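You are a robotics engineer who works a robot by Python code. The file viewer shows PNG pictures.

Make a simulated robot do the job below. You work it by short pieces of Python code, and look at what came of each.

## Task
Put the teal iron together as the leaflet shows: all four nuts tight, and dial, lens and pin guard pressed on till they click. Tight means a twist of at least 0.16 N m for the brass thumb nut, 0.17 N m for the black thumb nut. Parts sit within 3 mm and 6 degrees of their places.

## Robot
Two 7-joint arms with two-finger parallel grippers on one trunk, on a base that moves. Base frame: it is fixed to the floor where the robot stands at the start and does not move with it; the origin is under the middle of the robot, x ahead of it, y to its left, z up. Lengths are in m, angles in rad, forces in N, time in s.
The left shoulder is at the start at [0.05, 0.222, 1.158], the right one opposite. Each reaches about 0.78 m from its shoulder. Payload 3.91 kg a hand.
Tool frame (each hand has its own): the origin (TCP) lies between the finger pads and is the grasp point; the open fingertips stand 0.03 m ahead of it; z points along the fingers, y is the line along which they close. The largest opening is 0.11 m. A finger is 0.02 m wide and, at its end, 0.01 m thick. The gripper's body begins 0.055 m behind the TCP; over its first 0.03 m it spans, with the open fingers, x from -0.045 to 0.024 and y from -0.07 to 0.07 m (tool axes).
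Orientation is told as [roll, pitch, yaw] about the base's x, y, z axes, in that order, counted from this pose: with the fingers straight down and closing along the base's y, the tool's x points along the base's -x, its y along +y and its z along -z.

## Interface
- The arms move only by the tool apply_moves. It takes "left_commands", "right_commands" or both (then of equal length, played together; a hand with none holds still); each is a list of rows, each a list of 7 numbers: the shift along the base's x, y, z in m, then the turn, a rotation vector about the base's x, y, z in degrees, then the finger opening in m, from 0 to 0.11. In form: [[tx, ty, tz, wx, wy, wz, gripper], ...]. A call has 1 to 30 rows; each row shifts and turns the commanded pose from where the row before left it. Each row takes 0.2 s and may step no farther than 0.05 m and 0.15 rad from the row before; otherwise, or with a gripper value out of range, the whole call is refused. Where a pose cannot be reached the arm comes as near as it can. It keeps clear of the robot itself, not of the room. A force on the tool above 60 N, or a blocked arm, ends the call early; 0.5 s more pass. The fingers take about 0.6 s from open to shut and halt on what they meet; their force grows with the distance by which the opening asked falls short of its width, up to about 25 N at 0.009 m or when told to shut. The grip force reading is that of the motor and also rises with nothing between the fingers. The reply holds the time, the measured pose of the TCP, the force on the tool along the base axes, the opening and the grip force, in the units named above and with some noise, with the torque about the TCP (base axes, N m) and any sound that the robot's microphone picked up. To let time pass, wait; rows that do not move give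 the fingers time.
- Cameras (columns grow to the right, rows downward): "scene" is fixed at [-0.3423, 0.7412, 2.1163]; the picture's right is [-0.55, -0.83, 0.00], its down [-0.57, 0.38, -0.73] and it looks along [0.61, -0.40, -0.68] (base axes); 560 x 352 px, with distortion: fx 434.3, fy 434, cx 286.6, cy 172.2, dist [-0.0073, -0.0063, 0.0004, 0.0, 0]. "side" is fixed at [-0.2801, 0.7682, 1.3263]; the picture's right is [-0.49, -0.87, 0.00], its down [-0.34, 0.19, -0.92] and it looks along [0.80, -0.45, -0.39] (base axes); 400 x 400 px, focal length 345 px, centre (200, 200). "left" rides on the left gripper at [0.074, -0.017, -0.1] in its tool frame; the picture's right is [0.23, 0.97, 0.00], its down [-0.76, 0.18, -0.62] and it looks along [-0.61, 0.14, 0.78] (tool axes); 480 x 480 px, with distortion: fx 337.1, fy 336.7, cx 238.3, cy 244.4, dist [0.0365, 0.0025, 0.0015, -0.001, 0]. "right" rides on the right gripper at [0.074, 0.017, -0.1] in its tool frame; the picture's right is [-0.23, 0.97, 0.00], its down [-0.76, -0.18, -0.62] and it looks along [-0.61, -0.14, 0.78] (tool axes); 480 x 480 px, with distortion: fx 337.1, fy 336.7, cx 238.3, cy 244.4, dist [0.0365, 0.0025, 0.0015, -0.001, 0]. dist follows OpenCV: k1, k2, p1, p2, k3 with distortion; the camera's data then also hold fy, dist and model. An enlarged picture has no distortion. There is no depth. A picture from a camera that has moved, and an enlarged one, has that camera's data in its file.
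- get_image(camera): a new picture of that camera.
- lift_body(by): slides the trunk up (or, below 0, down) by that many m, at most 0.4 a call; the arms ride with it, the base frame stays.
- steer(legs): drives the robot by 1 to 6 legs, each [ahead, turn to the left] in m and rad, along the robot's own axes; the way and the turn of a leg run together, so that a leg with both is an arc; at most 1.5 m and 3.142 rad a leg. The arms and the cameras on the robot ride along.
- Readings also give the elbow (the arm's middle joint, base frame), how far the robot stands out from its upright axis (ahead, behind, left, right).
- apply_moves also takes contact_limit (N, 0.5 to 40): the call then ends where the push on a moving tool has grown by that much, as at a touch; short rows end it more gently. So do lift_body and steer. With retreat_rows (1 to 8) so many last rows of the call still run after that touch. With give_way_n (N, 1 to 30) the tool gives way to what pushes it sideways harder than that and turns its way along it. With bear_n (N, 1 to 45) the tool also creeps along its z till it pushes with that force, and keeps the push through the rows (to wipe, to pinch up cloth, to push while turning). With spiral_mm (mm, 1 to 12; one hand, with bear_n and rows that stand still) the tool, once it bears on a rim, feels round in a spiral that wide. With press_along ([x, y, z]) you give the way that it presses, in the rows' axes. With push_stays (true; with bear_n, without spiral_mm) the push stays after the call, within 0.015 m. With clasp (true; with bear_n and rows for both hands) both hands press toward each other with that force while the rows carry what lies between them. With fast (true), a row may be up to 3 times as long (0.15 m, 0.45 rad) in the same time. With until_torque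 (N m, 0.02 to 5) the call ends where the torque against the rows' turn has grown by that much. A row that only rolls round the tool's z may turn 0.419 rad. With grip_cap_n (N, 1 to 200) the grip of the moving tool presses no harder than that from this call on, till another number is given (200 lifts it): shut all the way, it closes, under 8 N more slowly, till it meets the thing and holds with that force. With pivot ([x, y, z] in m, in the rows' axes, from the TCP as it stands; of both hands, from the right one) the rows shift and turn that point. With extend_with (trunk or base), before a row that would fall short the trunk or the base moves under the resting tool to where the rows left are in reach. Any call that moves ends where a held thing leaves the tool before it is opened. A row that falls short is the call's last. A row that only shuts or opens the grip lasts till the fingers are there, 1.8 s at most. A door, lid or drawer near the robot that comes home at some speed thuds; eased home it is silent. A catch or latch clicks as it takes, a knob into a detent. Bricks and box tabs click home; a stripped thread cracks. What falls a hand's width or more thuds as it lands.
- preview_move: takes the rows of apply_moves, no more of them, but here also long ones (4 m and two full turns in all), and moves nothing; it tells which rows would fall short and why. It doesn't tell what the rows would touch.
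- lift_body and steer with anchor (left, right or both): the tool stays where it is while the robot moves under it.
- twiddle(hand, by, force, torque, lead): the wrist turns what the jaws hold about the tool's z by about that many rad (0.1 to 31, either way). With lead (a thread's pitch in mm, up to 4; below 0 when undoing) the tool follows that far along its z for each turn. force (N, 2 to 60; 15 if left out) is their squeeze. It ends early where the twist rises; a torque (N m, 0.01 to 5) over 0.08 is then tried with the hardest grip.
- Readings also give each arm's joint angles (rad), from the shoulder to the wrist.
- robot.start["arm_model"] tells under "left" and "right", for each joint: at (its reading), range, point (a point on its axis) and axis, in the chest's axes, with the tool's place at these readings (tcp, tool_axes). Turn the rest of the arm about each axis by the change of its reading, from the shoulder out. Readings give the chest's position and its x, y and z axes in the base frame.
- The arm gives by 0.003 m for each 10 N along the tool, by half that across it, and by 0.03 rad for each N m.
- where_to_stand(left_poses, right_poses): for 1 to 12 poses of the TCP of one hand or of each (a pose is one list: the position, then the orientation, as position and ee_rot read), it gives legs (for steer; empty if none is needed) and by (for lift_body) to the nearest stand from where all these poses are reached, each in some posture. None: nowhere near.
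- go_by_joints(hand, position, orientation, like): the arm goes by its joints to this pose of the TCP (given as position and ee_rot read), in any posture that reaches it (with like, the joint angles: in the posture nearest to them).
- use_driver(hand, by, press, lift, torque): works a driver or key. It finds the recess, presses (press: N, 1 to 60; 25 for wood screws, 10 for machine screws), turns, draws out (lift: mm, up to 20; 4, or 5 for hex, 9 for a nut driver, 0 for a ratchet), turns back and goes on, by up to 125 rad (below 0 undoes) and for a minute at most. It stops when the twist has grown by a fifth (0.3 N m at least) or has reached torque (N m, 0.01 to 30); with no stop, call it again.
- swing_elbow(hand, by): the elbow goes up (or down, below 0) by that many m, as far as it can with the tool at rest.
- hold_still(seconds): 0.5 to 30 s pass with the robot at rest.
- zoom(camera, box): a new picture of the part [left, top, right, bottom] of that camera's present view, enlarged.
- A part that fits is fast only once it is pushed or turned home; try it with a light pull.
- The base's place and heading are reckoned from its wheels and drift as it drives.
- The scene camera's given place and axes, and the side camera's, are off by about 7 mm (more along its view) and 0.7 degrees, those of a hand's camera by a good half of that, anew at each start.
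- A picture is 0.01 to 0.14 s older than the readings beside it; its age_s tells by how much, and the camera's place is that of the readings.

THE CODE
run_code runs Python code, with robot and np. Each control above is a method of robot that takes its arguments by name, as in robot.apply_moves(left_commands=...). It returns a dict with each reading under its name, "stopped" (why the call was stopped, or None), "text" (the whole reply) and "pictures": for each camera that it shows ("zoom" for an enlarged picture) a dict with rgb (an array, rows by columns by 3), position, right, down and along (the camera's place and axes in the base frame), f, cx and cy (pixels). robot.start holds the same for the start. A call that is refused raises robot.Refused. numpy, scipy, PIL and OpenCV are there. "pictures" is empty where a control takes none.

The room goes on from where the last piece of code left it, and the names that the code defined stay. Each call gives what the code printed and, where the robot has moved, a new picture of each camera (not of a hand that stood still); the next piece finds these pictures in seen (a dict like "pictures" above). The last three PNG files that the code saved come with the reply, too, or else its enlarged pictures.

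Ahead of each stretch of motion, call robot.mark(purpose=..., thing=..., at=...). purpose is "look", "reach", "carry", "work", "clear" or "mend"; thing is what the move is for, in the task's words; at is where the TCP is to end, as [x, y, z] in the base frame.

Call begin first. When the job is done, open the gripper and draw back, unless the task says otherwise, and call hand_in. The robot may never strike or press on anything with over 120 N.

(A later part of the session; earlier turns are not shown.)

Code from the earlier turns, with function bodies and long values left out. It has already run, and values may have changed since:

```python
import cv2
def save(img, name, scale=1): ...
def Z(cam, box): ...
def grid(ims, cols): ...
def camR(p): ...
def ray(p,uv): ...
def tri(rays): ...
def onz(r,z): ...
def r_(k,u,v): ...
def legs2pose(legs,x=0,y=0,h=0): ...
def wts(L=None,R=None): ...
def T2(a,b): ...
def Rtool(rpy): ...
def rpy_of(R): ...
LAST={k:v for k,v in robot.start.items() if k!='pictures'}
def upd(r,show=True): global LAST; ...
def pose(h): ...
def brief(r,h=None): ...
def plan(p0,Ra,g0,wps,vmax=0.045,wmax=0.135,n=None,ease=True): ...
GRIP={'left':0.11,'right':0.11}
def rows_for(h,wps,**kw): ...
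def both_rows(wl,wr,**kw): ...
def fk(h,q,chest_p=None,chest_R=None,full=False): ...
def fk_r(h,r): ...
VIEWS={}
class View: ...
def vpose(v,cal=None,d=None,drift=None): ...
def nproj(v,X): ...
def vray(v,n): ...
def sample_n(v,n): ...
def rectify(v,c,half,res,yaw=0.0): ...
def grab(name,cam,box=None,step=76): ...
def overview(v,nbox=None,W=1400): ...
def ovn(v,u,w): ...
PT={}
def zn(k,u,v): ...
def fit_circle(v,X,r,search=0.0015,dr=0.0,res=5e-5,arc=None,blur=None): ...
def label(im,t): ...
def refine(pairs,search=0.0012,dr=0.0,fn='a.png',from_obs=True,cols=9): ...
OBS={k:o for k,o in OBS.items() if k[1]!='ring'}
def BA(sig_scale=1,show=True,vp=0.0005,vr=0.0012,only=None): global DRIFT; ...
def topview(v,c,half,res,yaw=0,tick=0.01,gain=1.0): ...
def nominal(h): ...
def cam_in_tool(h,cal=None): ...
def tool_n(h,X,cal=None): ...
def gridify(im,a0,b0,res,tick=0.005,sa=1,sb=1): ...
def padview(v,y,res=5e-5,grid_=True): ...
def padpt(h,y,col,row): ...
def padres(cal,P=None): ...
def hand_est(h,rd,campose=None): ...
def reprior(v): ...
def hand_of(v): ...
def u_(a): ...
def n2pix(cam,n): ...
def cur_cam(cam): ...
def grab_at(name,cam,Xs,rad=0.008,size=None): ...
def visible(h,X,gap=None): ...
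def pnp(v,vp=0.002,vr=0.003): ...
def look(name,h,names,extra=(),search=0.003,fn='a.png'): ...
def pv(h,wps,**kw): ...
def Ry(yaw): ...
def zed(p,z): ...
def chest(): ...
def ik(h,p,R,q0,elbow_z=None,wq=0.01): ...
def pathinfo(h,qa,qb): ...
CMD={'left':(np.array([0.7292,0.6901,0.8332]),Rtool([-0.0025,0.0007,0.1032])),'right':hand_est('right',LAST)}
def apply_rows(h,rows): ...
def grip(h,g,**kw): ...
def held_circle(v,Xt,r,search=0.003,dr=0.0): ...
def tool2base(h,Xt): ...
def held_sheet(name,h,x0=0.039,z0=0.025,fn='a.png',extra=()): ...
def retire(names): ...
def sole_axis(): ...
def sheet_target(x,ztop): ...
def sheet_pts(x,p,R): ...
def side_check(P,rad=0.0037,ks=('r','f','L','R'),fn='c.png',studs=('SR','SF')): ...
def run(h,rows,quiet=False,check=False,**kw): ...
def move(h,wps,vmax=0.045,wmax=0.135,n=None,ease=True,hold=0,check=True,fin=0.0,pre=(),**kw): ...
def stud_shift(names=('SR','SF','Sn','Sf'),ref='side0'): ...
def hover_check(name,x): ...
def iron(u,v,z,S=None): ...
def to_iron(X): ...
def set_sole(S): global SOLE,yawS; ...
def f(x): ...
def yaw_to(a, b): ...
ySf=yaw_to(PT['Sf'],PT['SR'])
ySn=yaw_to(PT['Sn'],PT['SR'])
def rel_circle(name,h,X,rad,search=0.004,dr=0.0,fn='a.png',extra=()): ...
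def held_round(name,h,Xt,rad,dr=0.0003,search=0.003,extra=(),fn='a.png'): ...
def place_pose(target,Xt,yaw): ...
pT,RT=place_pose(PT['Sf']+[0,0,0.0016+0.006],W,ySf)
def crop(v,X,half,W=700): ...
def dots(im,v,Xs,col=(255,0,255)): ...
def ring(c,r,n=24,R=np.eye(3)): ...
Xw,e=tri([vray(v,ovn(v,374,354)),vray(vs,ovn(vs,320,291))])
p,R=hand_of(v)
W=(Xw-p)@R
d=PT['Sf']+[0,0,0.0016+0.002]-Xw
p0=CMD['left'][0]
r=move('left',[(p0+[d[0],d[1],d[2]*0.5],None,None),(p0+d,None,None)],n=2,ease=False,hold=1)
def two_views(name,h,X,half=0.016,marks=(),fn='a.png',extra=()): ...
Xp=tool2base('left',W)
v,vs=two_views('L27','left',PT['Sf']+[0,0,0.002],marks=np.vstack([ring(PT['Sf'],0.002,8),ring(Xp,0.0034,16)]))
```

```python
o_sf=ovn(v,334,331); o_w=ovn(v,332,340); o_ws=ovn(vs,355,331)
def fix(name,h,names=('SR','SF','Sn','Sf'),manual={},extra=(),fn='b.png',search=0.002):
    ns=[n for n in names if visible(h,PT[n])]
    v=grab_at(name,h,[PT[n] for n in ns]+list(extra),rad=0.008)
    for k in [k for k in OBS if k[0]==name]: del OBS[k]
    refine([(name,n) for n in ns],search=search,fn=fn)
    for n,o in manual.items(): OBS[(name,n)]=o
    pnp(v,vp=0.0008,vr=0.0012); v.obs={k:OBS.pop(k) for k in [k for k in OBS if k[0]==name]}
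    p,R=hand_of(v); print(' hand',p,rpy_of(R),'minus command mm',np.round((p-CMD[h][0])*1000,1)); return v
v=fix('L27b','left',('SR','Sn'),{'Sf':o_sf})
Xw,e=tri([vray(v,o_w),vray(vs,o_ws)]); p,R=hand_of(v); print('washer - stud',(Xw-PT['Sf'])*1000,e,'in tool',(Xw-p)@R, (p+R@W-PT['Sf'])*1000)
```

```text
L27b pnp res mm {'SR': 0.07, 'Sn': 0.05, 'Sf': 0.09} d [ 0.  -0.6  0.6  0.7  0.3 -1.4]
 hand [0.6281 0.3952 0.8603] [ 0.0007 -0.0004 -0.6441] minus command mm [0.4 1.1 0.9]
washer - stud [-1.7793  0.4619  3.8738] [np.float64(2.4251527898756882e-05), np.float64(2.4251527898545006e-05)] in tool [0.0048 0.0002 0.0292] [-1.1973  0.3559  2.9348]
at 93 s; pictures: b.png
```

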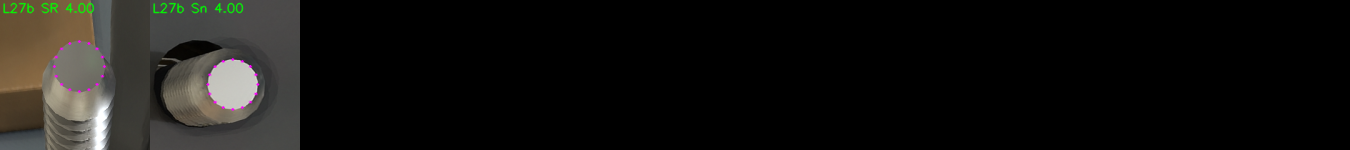

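```python
W=np.array([0.0047,0.0003,0.0294])
r=run('left',[[0.0018,-0.0006,-0.0006,0,0,0,0],[0,0,-0.002,0,0,0,0],[0,0,-0.003,0,0,0,0]],contact_limit=3)
v=fix('L28','left',('SR','Sn')); p,R=hand_of(v); Xp=p+R@W; print('washer - stud',(Xp-PT['Sf'])*1000)
d=v.d.copy(); v2=grab_at('L28b','left',[PT['Sf']],rad=0.016); v2.d=d; vs=grab_at('sideW','side',[PT['Sf']]); marks=np.vstack([ring(PT['Sf'],0.002,8),ring(Xp,0.009,24)])
save(np.hstack([dots(crop(v2,PT['Sf'],0.016),v2,marks),dots(crop(vs,PT['Sf'],0.016),vs,marks)]),'a.png')
```

```text
t 94.2 stopped: stopped in row 3 (left hand): the force on the tool changed by as much as was asked; the commanded pose now lies on the row's line, as far along as the tool got
  left [0.6296 0.3938 0.8564] [ 0.002 -0.001 -0.644] F [-0.8, 1.0, -0.3] T [0.0, 0.01, -0.02] gap 0.0162 gf 12.6 elbow [0.5314, 0.6654, 1.0551]
  | left joints allow a turn about the tool's z of: [3.665, -2.618]
  | stopped in row 3 (left hand): the force on the tool changed by as much as was asked; the commanded pose now lies on the row's line, as far along as the tool got
   err mm [-0.2  0.9  0. ] mrad [ 1.6 -0.4  3.2] q [1.178, 0.559, -1.564, 2.091, 1.182, -1.564, 0.642]
L28 pnp res mm {'SR': 0.05, 'Sn': 0.05} d [-0.5 -0.2  0.2  0.2  0.  -0.6]
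 hand [0.6301 0.394  0.8559] [ 0.0011 -0.0003 -0.6439] minus command mm [ 0.6  0.6 -0. ]
washer - stud [ 0.3828 -0.638  -0.7065]
at 94 s; pictures: scene, left, side, b.png, a.png
```

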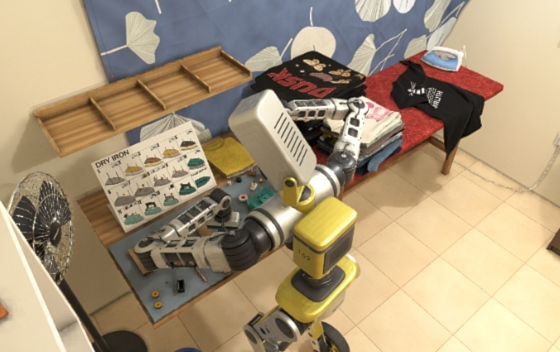

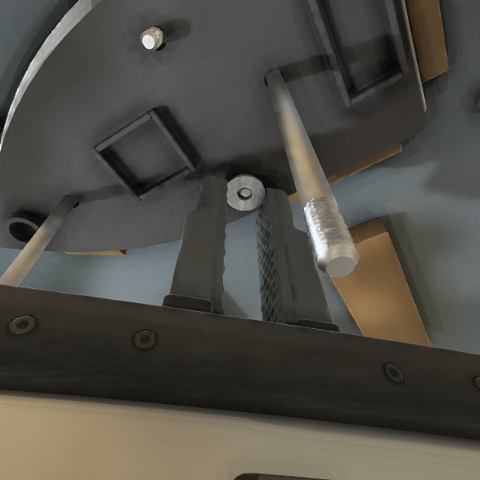

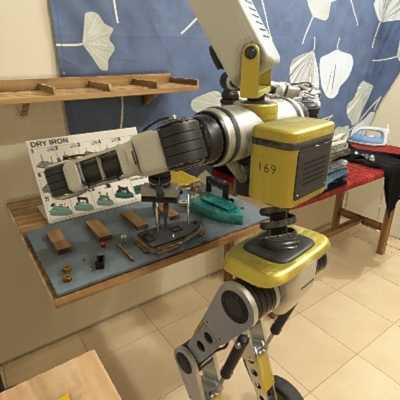

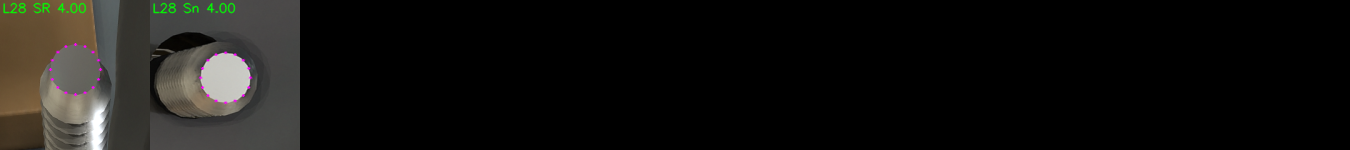

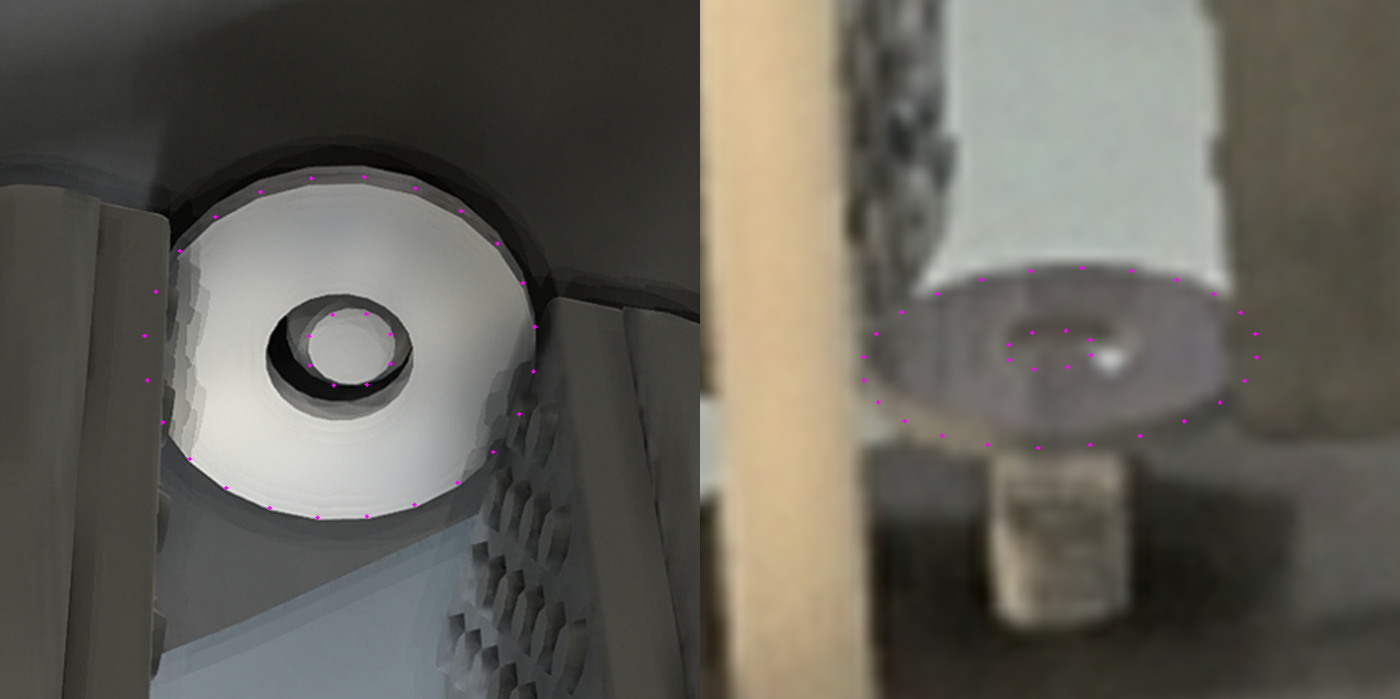

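```python
r=run('left',[[-0.0005,0.0008,0,0,0,0,0],[0,0,-0.003,0,0,0,0],[0,0,-0.003,0,0,0,0],[0,0,-0.0025,0,0,0,0]],contact_limit=3.5)
v,vs=two_views('L29','left',PT['Sf']-[0,0,0.006],marks=ring(PT['Sf'],0.002,8))
```

```text
t 95.3 stopped: None
  left [0.6293 0.3941 0.8465] [ 0.002 -0.001 -0.644] F [-0.5, 0.9, 0.7] T [0.01, 0.02, -0.02] gap 0.0162 gf 12.2 elbow [0.5291, 0.6671, 1.0484]
  | left joints allow a turn about the tool's z of: [3.665, -2.618]
   err mm [ 0.2  0.1 -0.5] mrad [ 0.3 -0.9  3. ] q [1.162, 0.559, -1.574, 2.08, 1.161, -1.548, 0.635]
at 95 s; pictures: scene, left, side, a.png
```

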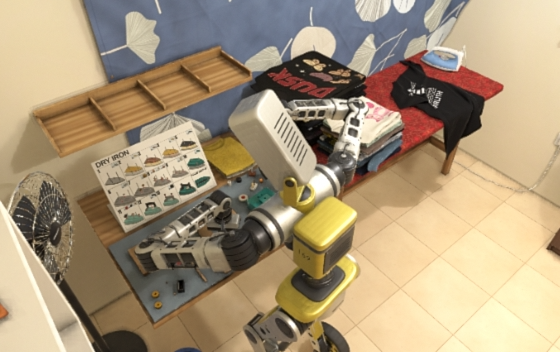

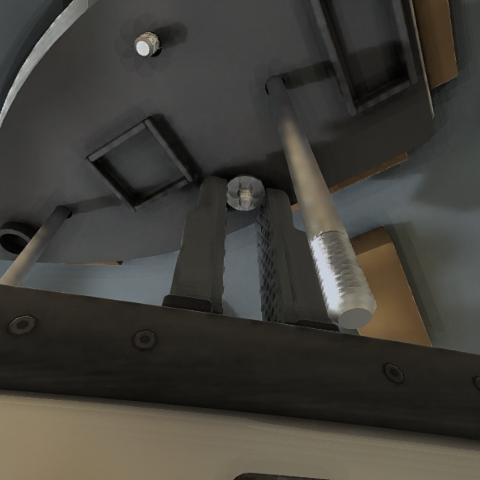

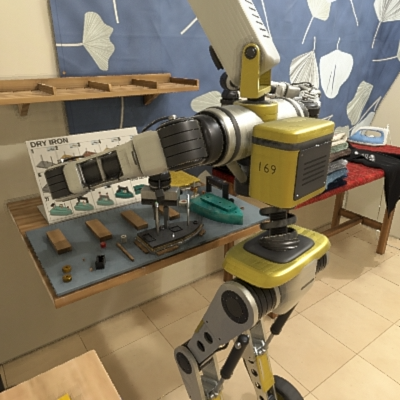

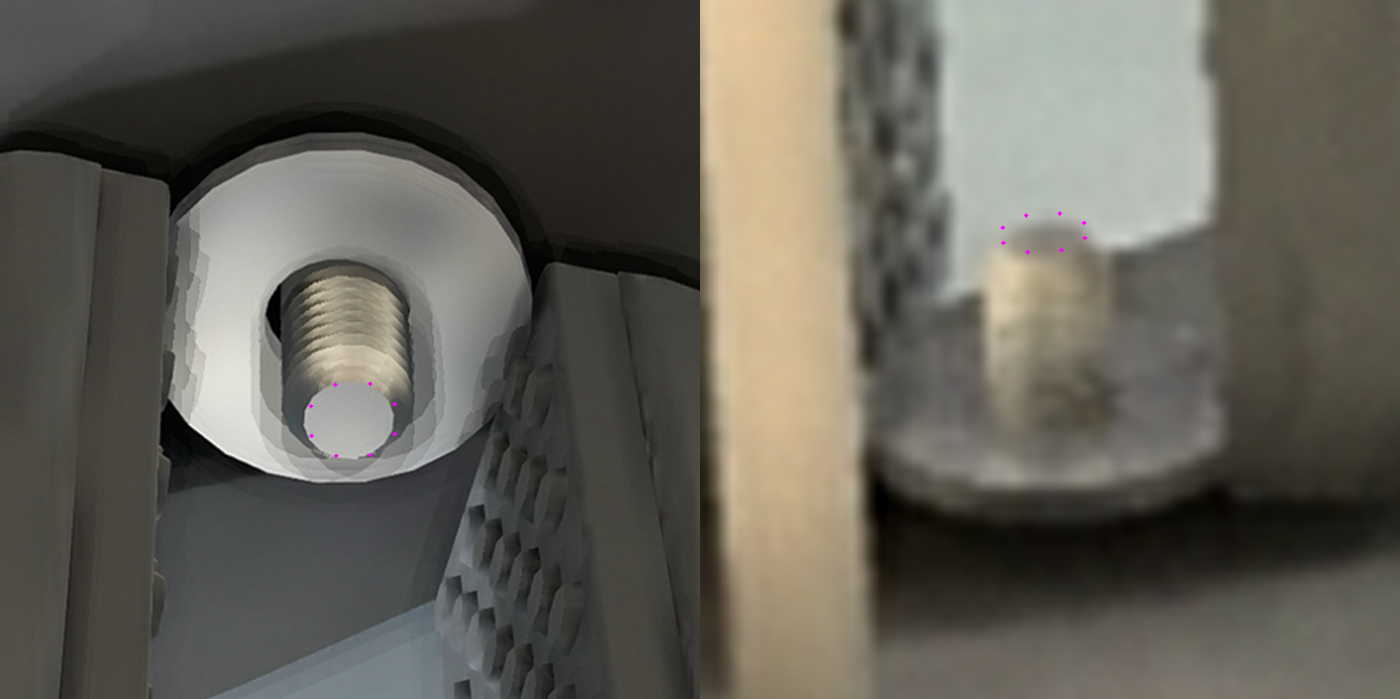

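```python
qr=np.array(LAST['right_joint angles']); print(qr)
for nm,p,y in (('w2',zed(PT['w2'],0.821),-1.0),('w2',zed(PT['w2'],0.821),0),('w2 up',zed(PT['w2'],0.9),-1.0),('mid',[0.64,0.15,0.96],-1.5),('Sn',zed(PT['Sn'],0.85),ySn),('Sn up',zed(PT['Sn'],0.96),ySn),('thermo',[0.917,0.12,0.822],0.1),('sp2',[0.914,0.237,0.825],0.1)):
    for ez in (1.08,1.15):
        qq,e,el,m=ik('right',np.array(p),Ry(y),qr,ez); print(nm,ez,np.round(qq,2),round(e,4),el,round(m,2))
def pv(h,wps,**kw):
    p,R=CMD[h]; rows=plan(p,R,GRIP[h],wps,**kw); print(len(rows),robot.preview_move(**{h+'_commands':rows})['text'])
pv('right',[([0.63,0.03,0.92],Ry(-0.5),0.06),(zed(PT['w2'],0.821),Ry(-0.8),0.032)])
```

```text
[ 1.676  1.138 -1.363  2.229 -1.347  1.782 -1.89 ]
w2 1.08 [-0.56  1.32 -0.15  2.51 -2.28  1.36 -0.93] 0.0063 [ 0.4855 -0.2464  1.0818] 0.0
w2 1.15 [ 0.64  1.52 -1.43  2.51 -2.26  1.17 -0.77] 0.0063 [ 0.5322 -0.2433  1.1306] 0.0
w2 1.08 [-0.56  1.32 -0.15  2.51 -2.28  1.36 -1.93] 0.0063 [ 0.4856 -0.2464  1.0819] 0.0
w2 1.15 [ 0.64  1.52 -1.43  2.51 -2.26  1.17 -1.77] 0.0063 [ 0.5323 -0.2433  1.1306] 0.0
w2 up 1.08 [ 1.01  1.61 -1.42  2.51 -1.75  1.35 -0.98] 0.0295 [ 0.5185 -0.2487  1.1551] 0.0
w2 up 1.15 [ 0.69  1.62 -1.1   2.51 -1.75  1.33 -0.98] 0.0294 [ 0.52   -0.2483  1.1593] 0.0
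mid 1.08 [ 1.14  0.89 -1.16  2.47 -1.68  1.82  0.12] 0.0 [ 0.6733 -0.1281  1.08  ] 0.04
mid 1.15 [ 1.54  0.94 -1.57  2.47 -1.6   1.57  0.14] 0.0 [ 0.6798 -0.136   1.15  ] 0.04
Sn 1.08 [ 1.32 -0.06 -1.78  1.82 -1.86  1.45  1.31] 0.0 [0.7061 0.1446 1.08  ] 0.34
Sn 1.15 [ 1.58 -0.14 -1.97  1.82 -1.67  1.19  1.36] 0.0 [0.7069 0.1674 1.1499] 0.26
Sn up 1.08 [ 1.3  -0.08 -1.41  1.9  -1.77  1.83  1.32] 0.0 [0.7039 0.15   1.08  ] 0.18
Sn up 1.15 [ 1.55 -0.06 -1.58  1.9  -1.59  1.57  1.35] 0.0 [0.7157 0.1472 1.15  ] 0.34
thermo 1.08 [ 1.25  0.66 -1.52  1.19 -1.75  1.34 -2.45] 0.0 [ 0.7068 -0.0658  1.08  ] 0.55
thermo 1.15 [ 1.59  0.59 -2.15  1.19 -1.33  1.05 -2.46] 0.0 [ 0.7243 -0.0449  1.1499] 0.42
sp2 1.08 [ 1.3   0.34 -1.57  0.99 -1.73  1.35 -2.33] 0.0 [0.7261 0.0277 1.08  ] 0.65
sp2 1.15 [ 1.59  0.25 -2.22  0.99 -1.16  1.06 -2.37] 0.0 [0.7358 0.0542 1.1498] 0.34
8 right hand would fall short: row 4, 5, 6, 7, 8 (row 4: joint 4 at its end (1 is at the shoulder); short by 0.016 m and 0.052 rad; the last pose is in reach with the trunk moved by 0.05 m; with extend_with the robot looks for a place from which the rows are in reach)
at 95 s; pictures: scene, side
```

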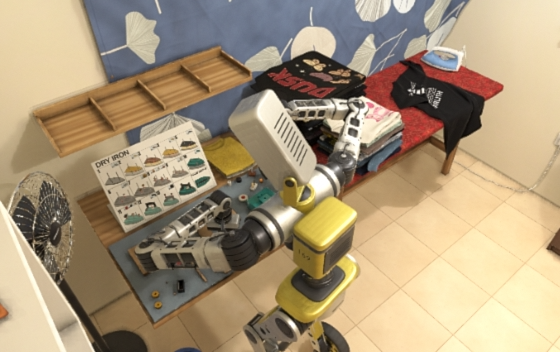

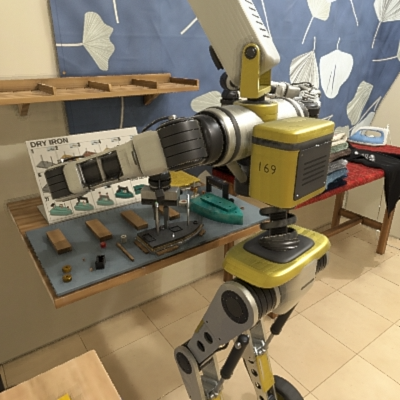

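```python
robot.mark(purpose='clear',thing='washer',at=zed(CMD['left'][0],0.917).tolist())
r=grip('left',0.028)
before={h:hand_est(h,LAST)[0] for h in CMD}; c0=np.array(LAST['chest position'])
r=upd(robot.lift_body(by=0.07)); brief(r); print(c0,r['chest position'],r['trunk travel left (down, up)'],r['robot x, y, heading'])
for h in CMD: print(h,(hand_est(h,LAST)[0]-before[h])*1000); CMD[h]=(CMD[h][0]+[0,0,0.07],CMD[h][1])
v=fix('L30','left',extra=[PT['Sf']-[0,0,0.01]]); save(crop(v,PT['Sf']-[0,0,0.008],0.016),'a.png'); stud_shift()
```

```text
t 95.9 stopped: None
  left [0.6296 0.3946 0.8466] [ 0.002 -0.001 -0.644] F [0.8, 1.1, 0.5] T [0.02, -0.01, -0.02] gap 0.0278 gf 0.1 elbow [0.5291, 0.6671, 1.0484]
  | left joints allow a turn about the tool's z of: [3.665, -2.618]
   err mm [ 0.3  0.4 -0.4] mrad [ 0.4 -2.   2.5] q [1.162, 0.56, -1.574, 2.082, 1.159, -1.548, 0.635]
t 97.3 stopped: None
  left [0.6292 0.3941 0.9169] [ 0.    -0.001 -0.644] F [1.1, -0.5, 0.6] T [0.0, 0.0, 0.01] gap 0.0282 gf 0.0 elbow [0.5295, 0.6675, 1.1211]
  right [0.7154 0.0903 1.1196] [-0.002  0.     0.114] F [0.5, 0.1, 0.6] T [-0.07, 0.02, 0.03] gap 0.11 gf 0.1 elbow [0.6371, -0.1806, 1.2438]
[0.3351 0.2417 1.1563] [0.3358, 0.2417, 1.2283] [-0.469, 0.014] [0.3367, 0.24, 0.247]
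left [ 0.1716 -0.349  70.6385]
right [-0.3376  0.281  70.3707]
L30 pnp res mm {'SR': 0.06, 'SF': 0.03, 'Sn': 0.03, 'Sf': 0.03} d [-0.1 -0.5 -0.1 -0.3  0.3 -1.3]
 hand [0.6295 0.3944 0.9167] [ 0.0007 -0.0011 -0.6445] minus command mm [ 0.5  0.2 -0.7]
stud shift across side view {'SR': (-0.13, 0.96), 'SF': (-0.26, 0.9), 'Sn': (-0.13, 0.74), 'Sf': (-0.26, 0.9)}
at 97 s; pictures: scene, right, left, side, b.png, a.png
```

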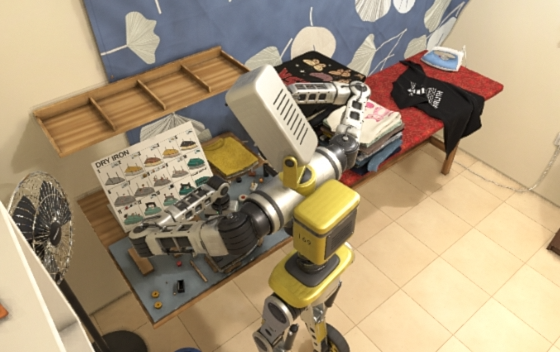

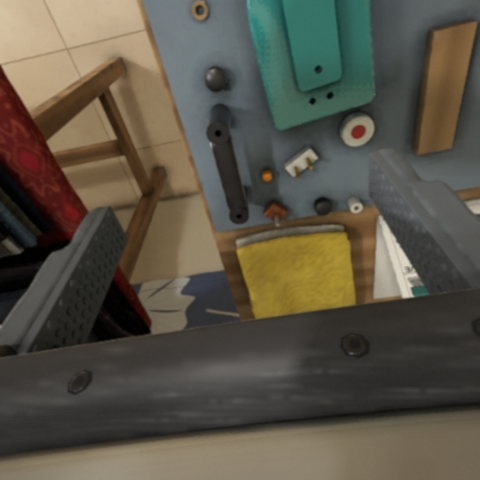

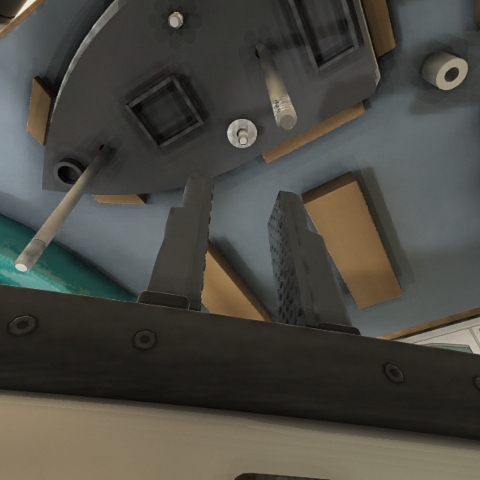

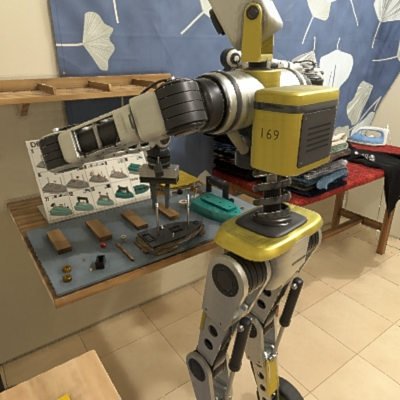

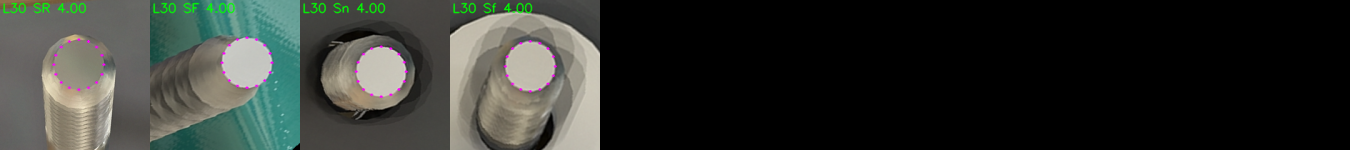

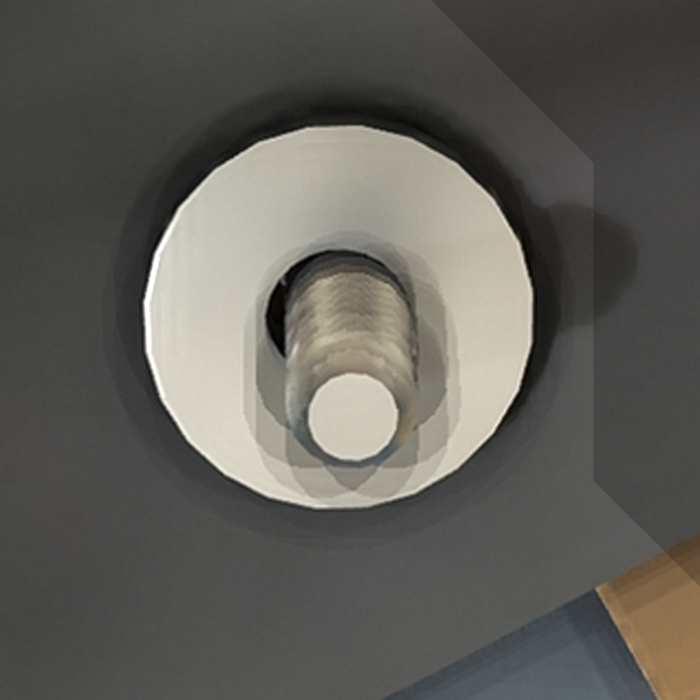

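```python
v=look('R3','right',['cr','cp1','cp2','hn','hfar','dial','sp2'],fn='b.png')
v.tiles+=[Z('right',[245,130,325,210]),Z('right',[255,170,335,250]),Z('right',[176,38,256,118])]
def run2(a,b,**kw):
    t=robot.preview_move(left_commands=a,right_commands=b)['text']
    if 'every row is in reach' not in t: raise RuntimeError(t)
    r=upd(robot.apply_moves(left_commands=a,right_commands=b,**kw))
    for h,rows in (('left',a),('right',b)):
        GRIP[h]=rows[-1][6]; CMD[h]=hand_est(h,r) if (r['stopped'] or 'out of reach' in r['text']) else apply_rows(h,rows)
    brief(r); print(r['left_joint angles'],r['right_joint angles']); return r
def mk(h,wps,fin=0.0,n=None,**kw):
    p,R=CMD[h]; wps=list(wps)
    if fin: wps[-1]=(np.array(wps[-1][0])+[0,0,fin],)+tuple(wps[-1][1:])
    rows=plan(p,R,GRIP[h],wps,n=None if n is None else n-(3 if fin else 0),**kw)
    if fin: rows+=[[0,0,-fin*a,0,0,0,rows[-1][6]] for a in (0.55,0.3,0.15)]
    return rows
def move2(wl,wr,finl=0.0,finr=0.0,dry=False,**kw):
    n=max(len(mk('left',wl,finl)),len(mk('right',wr,finr))); a,b=mk('left',wl,finl,n),mk('right',wr,finr,n)
    if dry: print(n,robot.preview_move(left_commands=a,right_commands=b)['text']); return
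    return run2(a,b,**kw)
wl=[([0.642,0.42,0.955],None,None),([0.625,0.58,0.93],None,0.04),(zed(PT['n1'],0.845),Ry(ySf),0.042)]
wr=[([0.70,0.06,1.0],Ry(-0.3),0.08),([0.64,0.025,0.89],Ry(-0.9),0.04),(zed(PT['w2'],0.832),Ry(-1.0),0.030)]
move2(wl,wr,0.016,0.012,dry=True)
save(topview(VIEWS['L4'],PT['n1'],0.018,5e-5,0,0.002),'a.png')
```

```text
R3 pnp res mm {'cr': 0.05, 'cp1': 0.03, 'cp2': 0.05, 'hn': 0.02, 'hfar': 0.02, 'dial': 0.23, 'sp2': 0.06} d [ 1.3  1.3  0.6  0.  -0.4  0.2]
 hand [0.7153 0.0896 1.1201] [-0.0003  0.0019  0.1157] read [0.7154, 0.0903, 1.1196] [-0.002, 0.0, 0.114]
14 every row is in reach
at 97 s; pictures: scene, side, b.png, a.png
```

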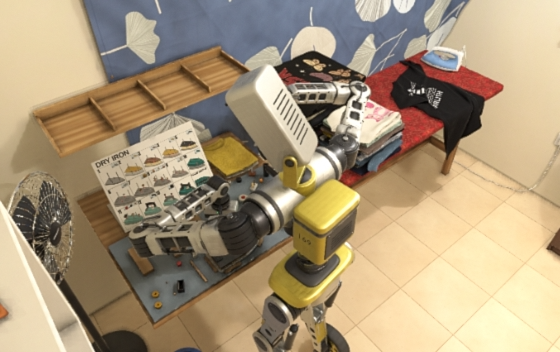

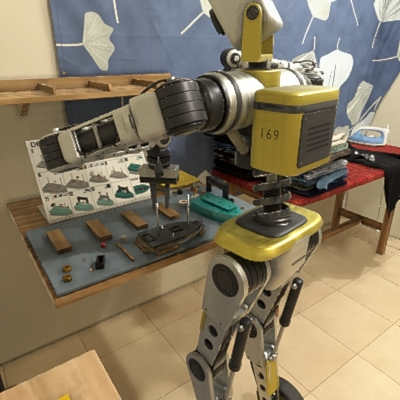

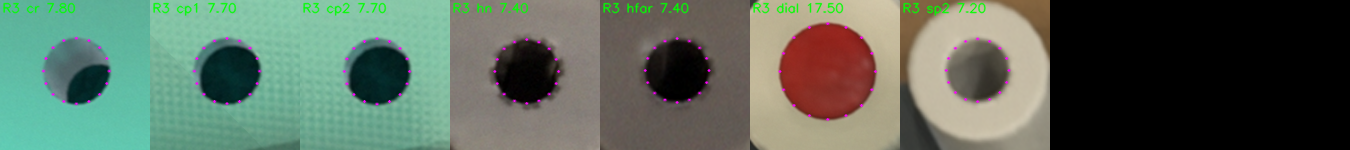

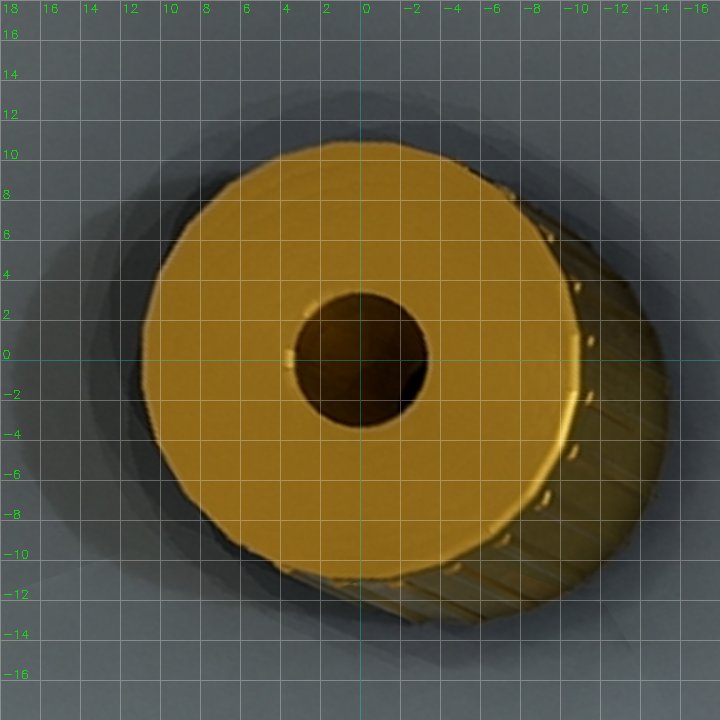

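```python
robot.mark(purpose='reach',thing='second washer',at=zed(PT['w2'],0.822).tolist())
r=move2(wl,wr,0.016,0.012)
Xm,v=rel_circle('R4','right',PT['w2'],0.009,dr=0.0002); OBS[('R4','w2')]=nproj(v,Xm)
Xn,vn=rel_circle('L31','left',PT['n1'],0.0034,fn='b.png')
```

```text
t 100.6 stopped: None
  left [0.5705 0.6965 0.8459] [ 0.001 -0.002 -0.648] F [-0.7, 0.0, 0.7] T [0.0, 0.0, 0.01] gap 0.042 gf 0.0 elbow [0.3277, 0.7628, 1.1772]
  right [0.5873 0.0109 0.8327] [-0.001  0.002 -0.997] F [0.4, 0.3, 0.1] T [0.01, -0.02, 0.01] gap 0.0303 gf 0.0 elbow [0.5546, -0.2324, 1.1767]
  | left joints allow a turn about the tool's z of: [2.618, -3.316]
  | right joints allow a turn about the tool's z of: [3.665, -2.443]
[0.953, 1.344, -1.532, 1.859, 1.25, -1.077, -0.3] [0.836, 1.403, -1.827, 2.382, -2.457, 1.059, -0.653]
diam 18.1 seen at [0.5868 0.0106 0.7927] in tool [-0.    -0.     0.041]
diam 6.8 seen at [0.5712 0.6966 0.8023] in tool [0.0001 0.0001 0.0446]
at 101 s; pictures: scene, right, left, side, a.png, b.png
```

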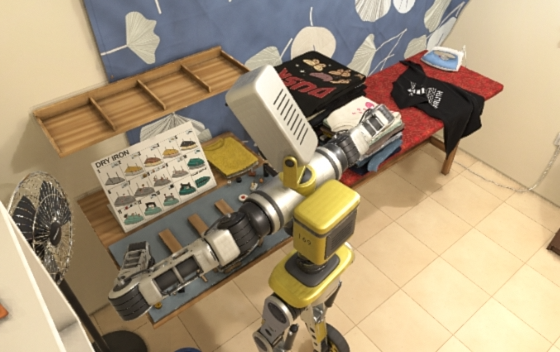

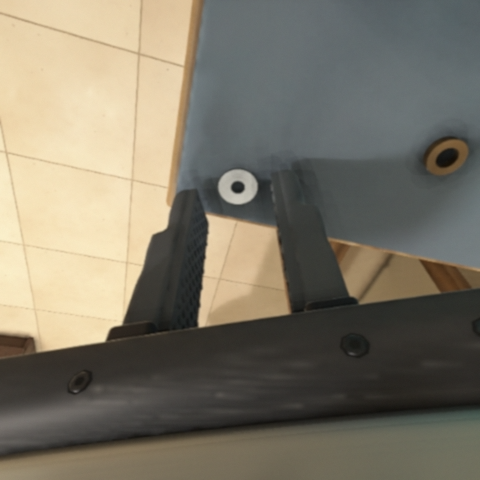

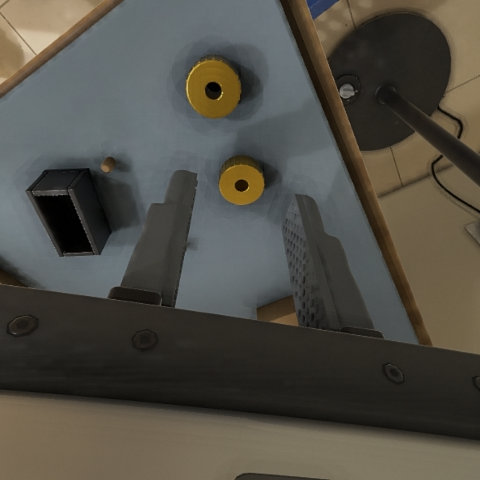

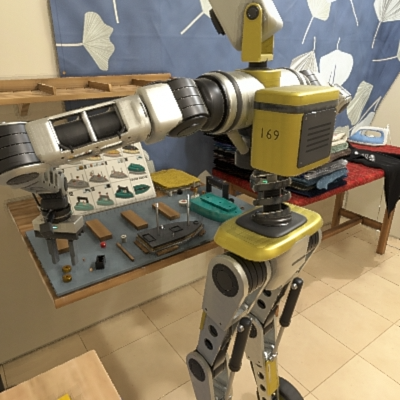

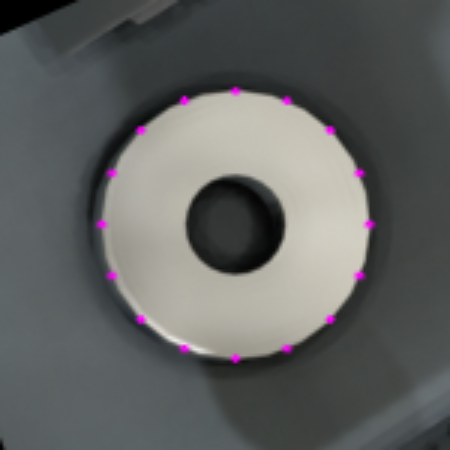

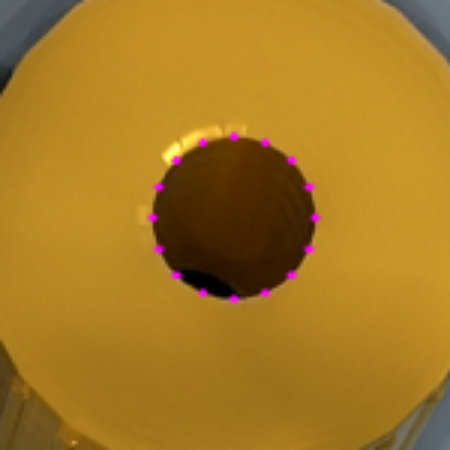

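```python
VIEWS['L31'].tiles+=[Z('left',[20,160,120,260])]
r=run('right',[[0,0,-0.005,0,0,0,0.026],[0,0,-0.004,0,0,0,0.026],[0,0,-0.0018,0,0,0,0.026],[0,0,-0.0008,0,0,0,0.026],[0,0,0,0,0,0,0.026],[0,0,0,0,0,0,0.026]],contact_limit=5)
Xm,v=rel_circle('R5','right',PT['w2'],0.009,dr=0.0002)
```

```text
t 102.0 stopped: stopped in row 5 (right hand): the force on the tool changed by as much as was asked; the commanded pose now lies on the row's line, as far along as the tool got
  right [0.5879 0.0117 0.8213] [-0.001  0.002 -0.997] F [-0.7, 0.1, 0.0] T [-0.02, 0.01, 0.0] gap 0.0263 gf 0.0 elbow [0.566, -0.2283, 1.1715]
  | right joints allow a turn about the tool's z of: [3.665, -2.443]
  | stopped in row 5 (right hand): the force on the tool changed by as much as was asked; the commanded pose now lies on the row's line, as far along as the tool got
   err mm [0.7 0.6 1. ] mrad [0. 0. 0.] q [0.876, 1.368, -1.902, 2.347, -2.487, 1.033, -0.621]
diam 18.05 seen at [0.5872 0.0108 0.7927] in tool [-0.0008 -0.0002  0.0293]
at 102 s; pictures: scene, right, side, a.png
```

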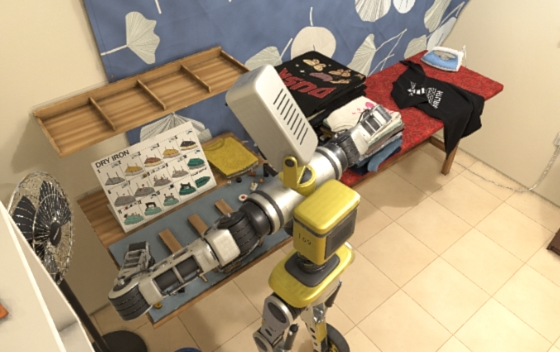

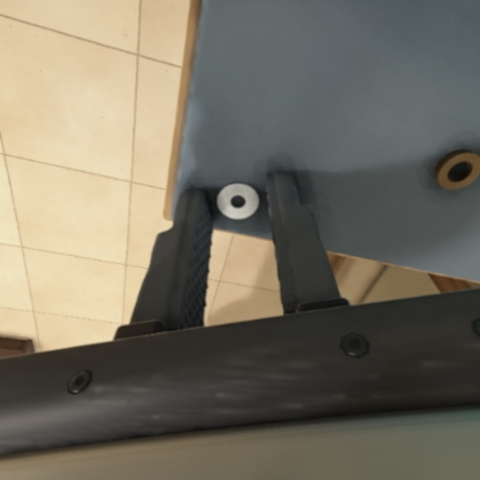

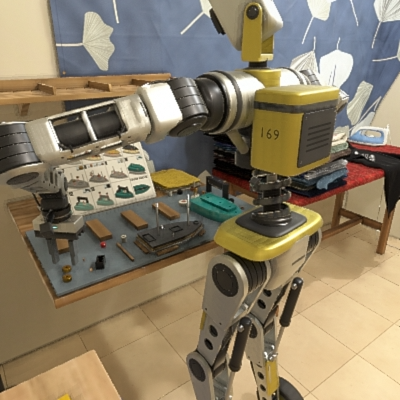

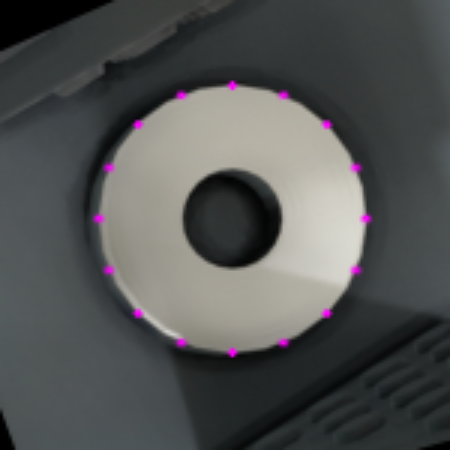

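```python
CMD['right']=(zed(CMD['right'][0],0.8213),Ry(-1.0))
r=run('right',[[0,0,-0.0008,0,0,0,0.026],[0,0,0,0,0,0,0.0]],grip_cap_n=7.5)
W2,v=held_round('R6','right',[0,0,0.0293],0.0034,dr=0.0001,search=0.0065)
save(crop(v,tool2base('right',[0,0,0.0293]),0.018),'b.png')
```

```text
t 103.1 stopped: None
  right [0.5879 0.0119 0.8213] [-0.001  0.001 -0.997] F [-0.1, -1.1, 3.9] T [0.04, -0.02, 0.02] gap 0.0164 gf 5.0 elbow [0.566, -0.2283, 1.1715]
  | right joints allow a turn about the tool's z of: [3.665, -2.443]
   err mm [0.8 0.7 0.9] mrad [0.1 0.4 2.3] q [0.876, 1.367, -1.902, 2.347, -2.489, 1.035, -0.62]
held: on given plane [-0.0011 -0.0001  0.0293] diam 6.6 by size [-0.0034 -0.0006  0.0332]
at 103 s; pictures: scene, right, side, a.png, b.png
```

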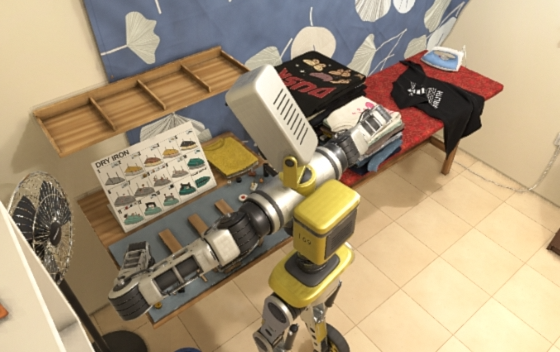

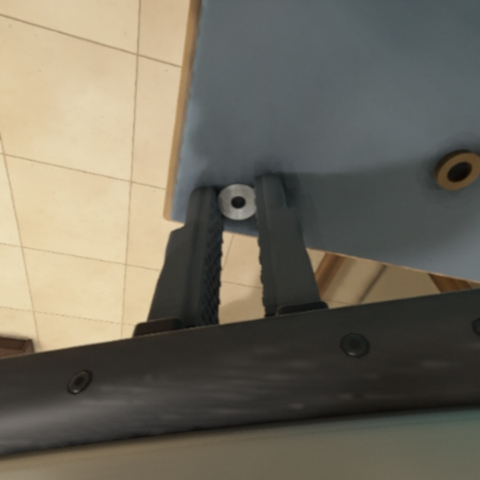

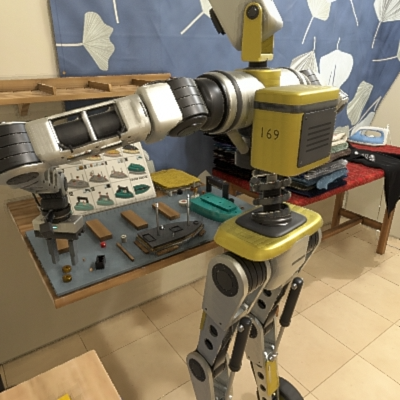

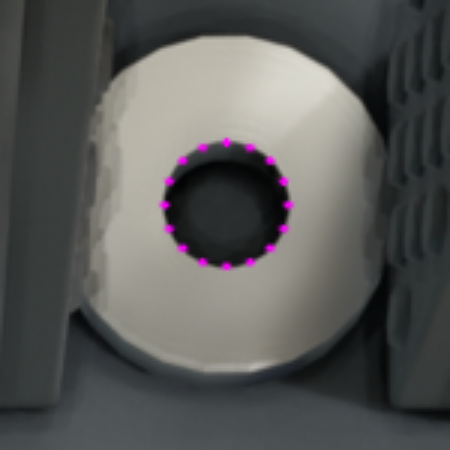

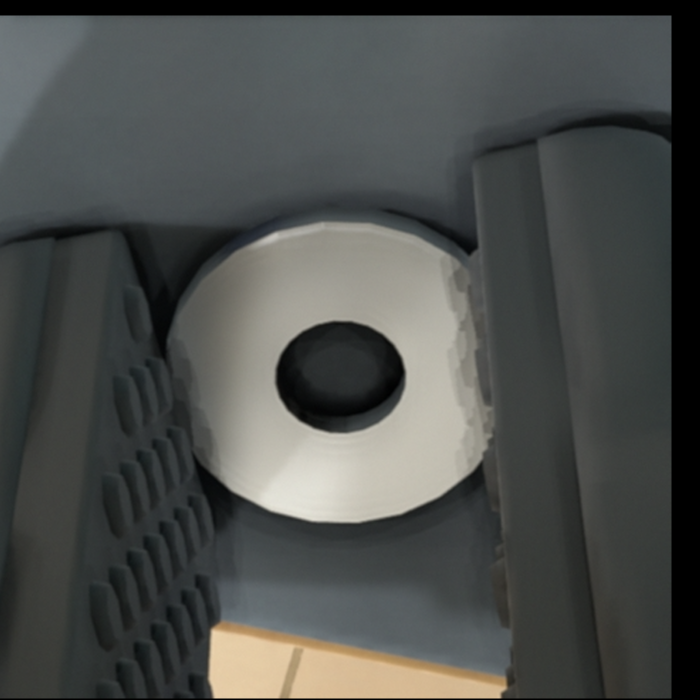

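```python
retire(['w2'])
pT,RT=place_pose(PT['Sn']+[0,0,0.0016+0.004],W2,ySn); print(pT)
robot.mark(purpose='carry',thing='second washer',at=zed(pT,0.85).tolist())
p0=CMD['right'][0]
r=move('right',[(zed(p0,0.838)+[0.002,0,0],None,None),([0.655,0.05,0.90],Ry(-1.2),None),([0.665,0.19,0.97],Ry(-1.7),None),([0.585,0.35,0.98],Ry(-2.2),None),(zed(pT,0.945),RT,None),(pT,RT,None)],fin=0.016)
W2b,v=held_round('R7','right',W2,0.0033,dr=0.0,search=0.003)
v=fix('R7b','right',('SR','SF','Sf'),extra=[PT['Sn']]); p,R=hand_of(v); Xp=p+R@W2b; print('washer - stud',(Xp-PT['Sn'])*1000)
def show_two(v,X,marks,half=0.016,fn='c.png'):
    v2=grab_at(v.name+'x',v.cam,[X],rad=half); v2.d=v.d.copy(); vs=grab_at('sideW','side',[X])
    save(np.hstack([dots(crop(v2,X,half),v2,marks),dots(crop(vs,X,half),vs,marks)]),fn); return v2,vs
v2,vs=show_two(v,PT['Sn']+[0,0,0.002],np.vstack([ring(PT['Sn'],0.002,8),ring(Xp,0.009,24)]))
```

```text
[0.5613 0.3915 0.8621]
t 107.0 stopped: None
  right [0.5606 0.3912 0.8624] [ 0.001  0.002 -2.281] F [-0.3, -0.5, -0.1] T [-0.02, 0.0, 0.03] gap 0.0164 gf 6.0 elbow [0.6791, 0.1298, 1.0761]
  | right joints allow a turn about the tool's z of: [2.269, -4.363]
   err mm [-0.3 -0.3 -0. ] mrad [ 0.4 -2.1 -1.2] q [1.052, -0.031, -1.738, 1.719, -2.108, 1.517, 1.197]
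held: on given plane [-0.001  -0.0001  0.0293] diam 6.6 by size [-0.001  -0.0001  0.0293]
R7b pnp res mm {'SR': 0.17, 'Sf': 0.19} d [ 7.  -0.3  0.5  1.9  0.8  4.2]
 hand [0.5622 0.3922 0.8664] [-0.0026  0.007  -2.2804] minus command mm [0.9 0.7 4.3]
washer - stud [0.9511 0.9762 9.8901]
at 107 s; pictures: scene, right, side, a.png, b.png, c.png
```

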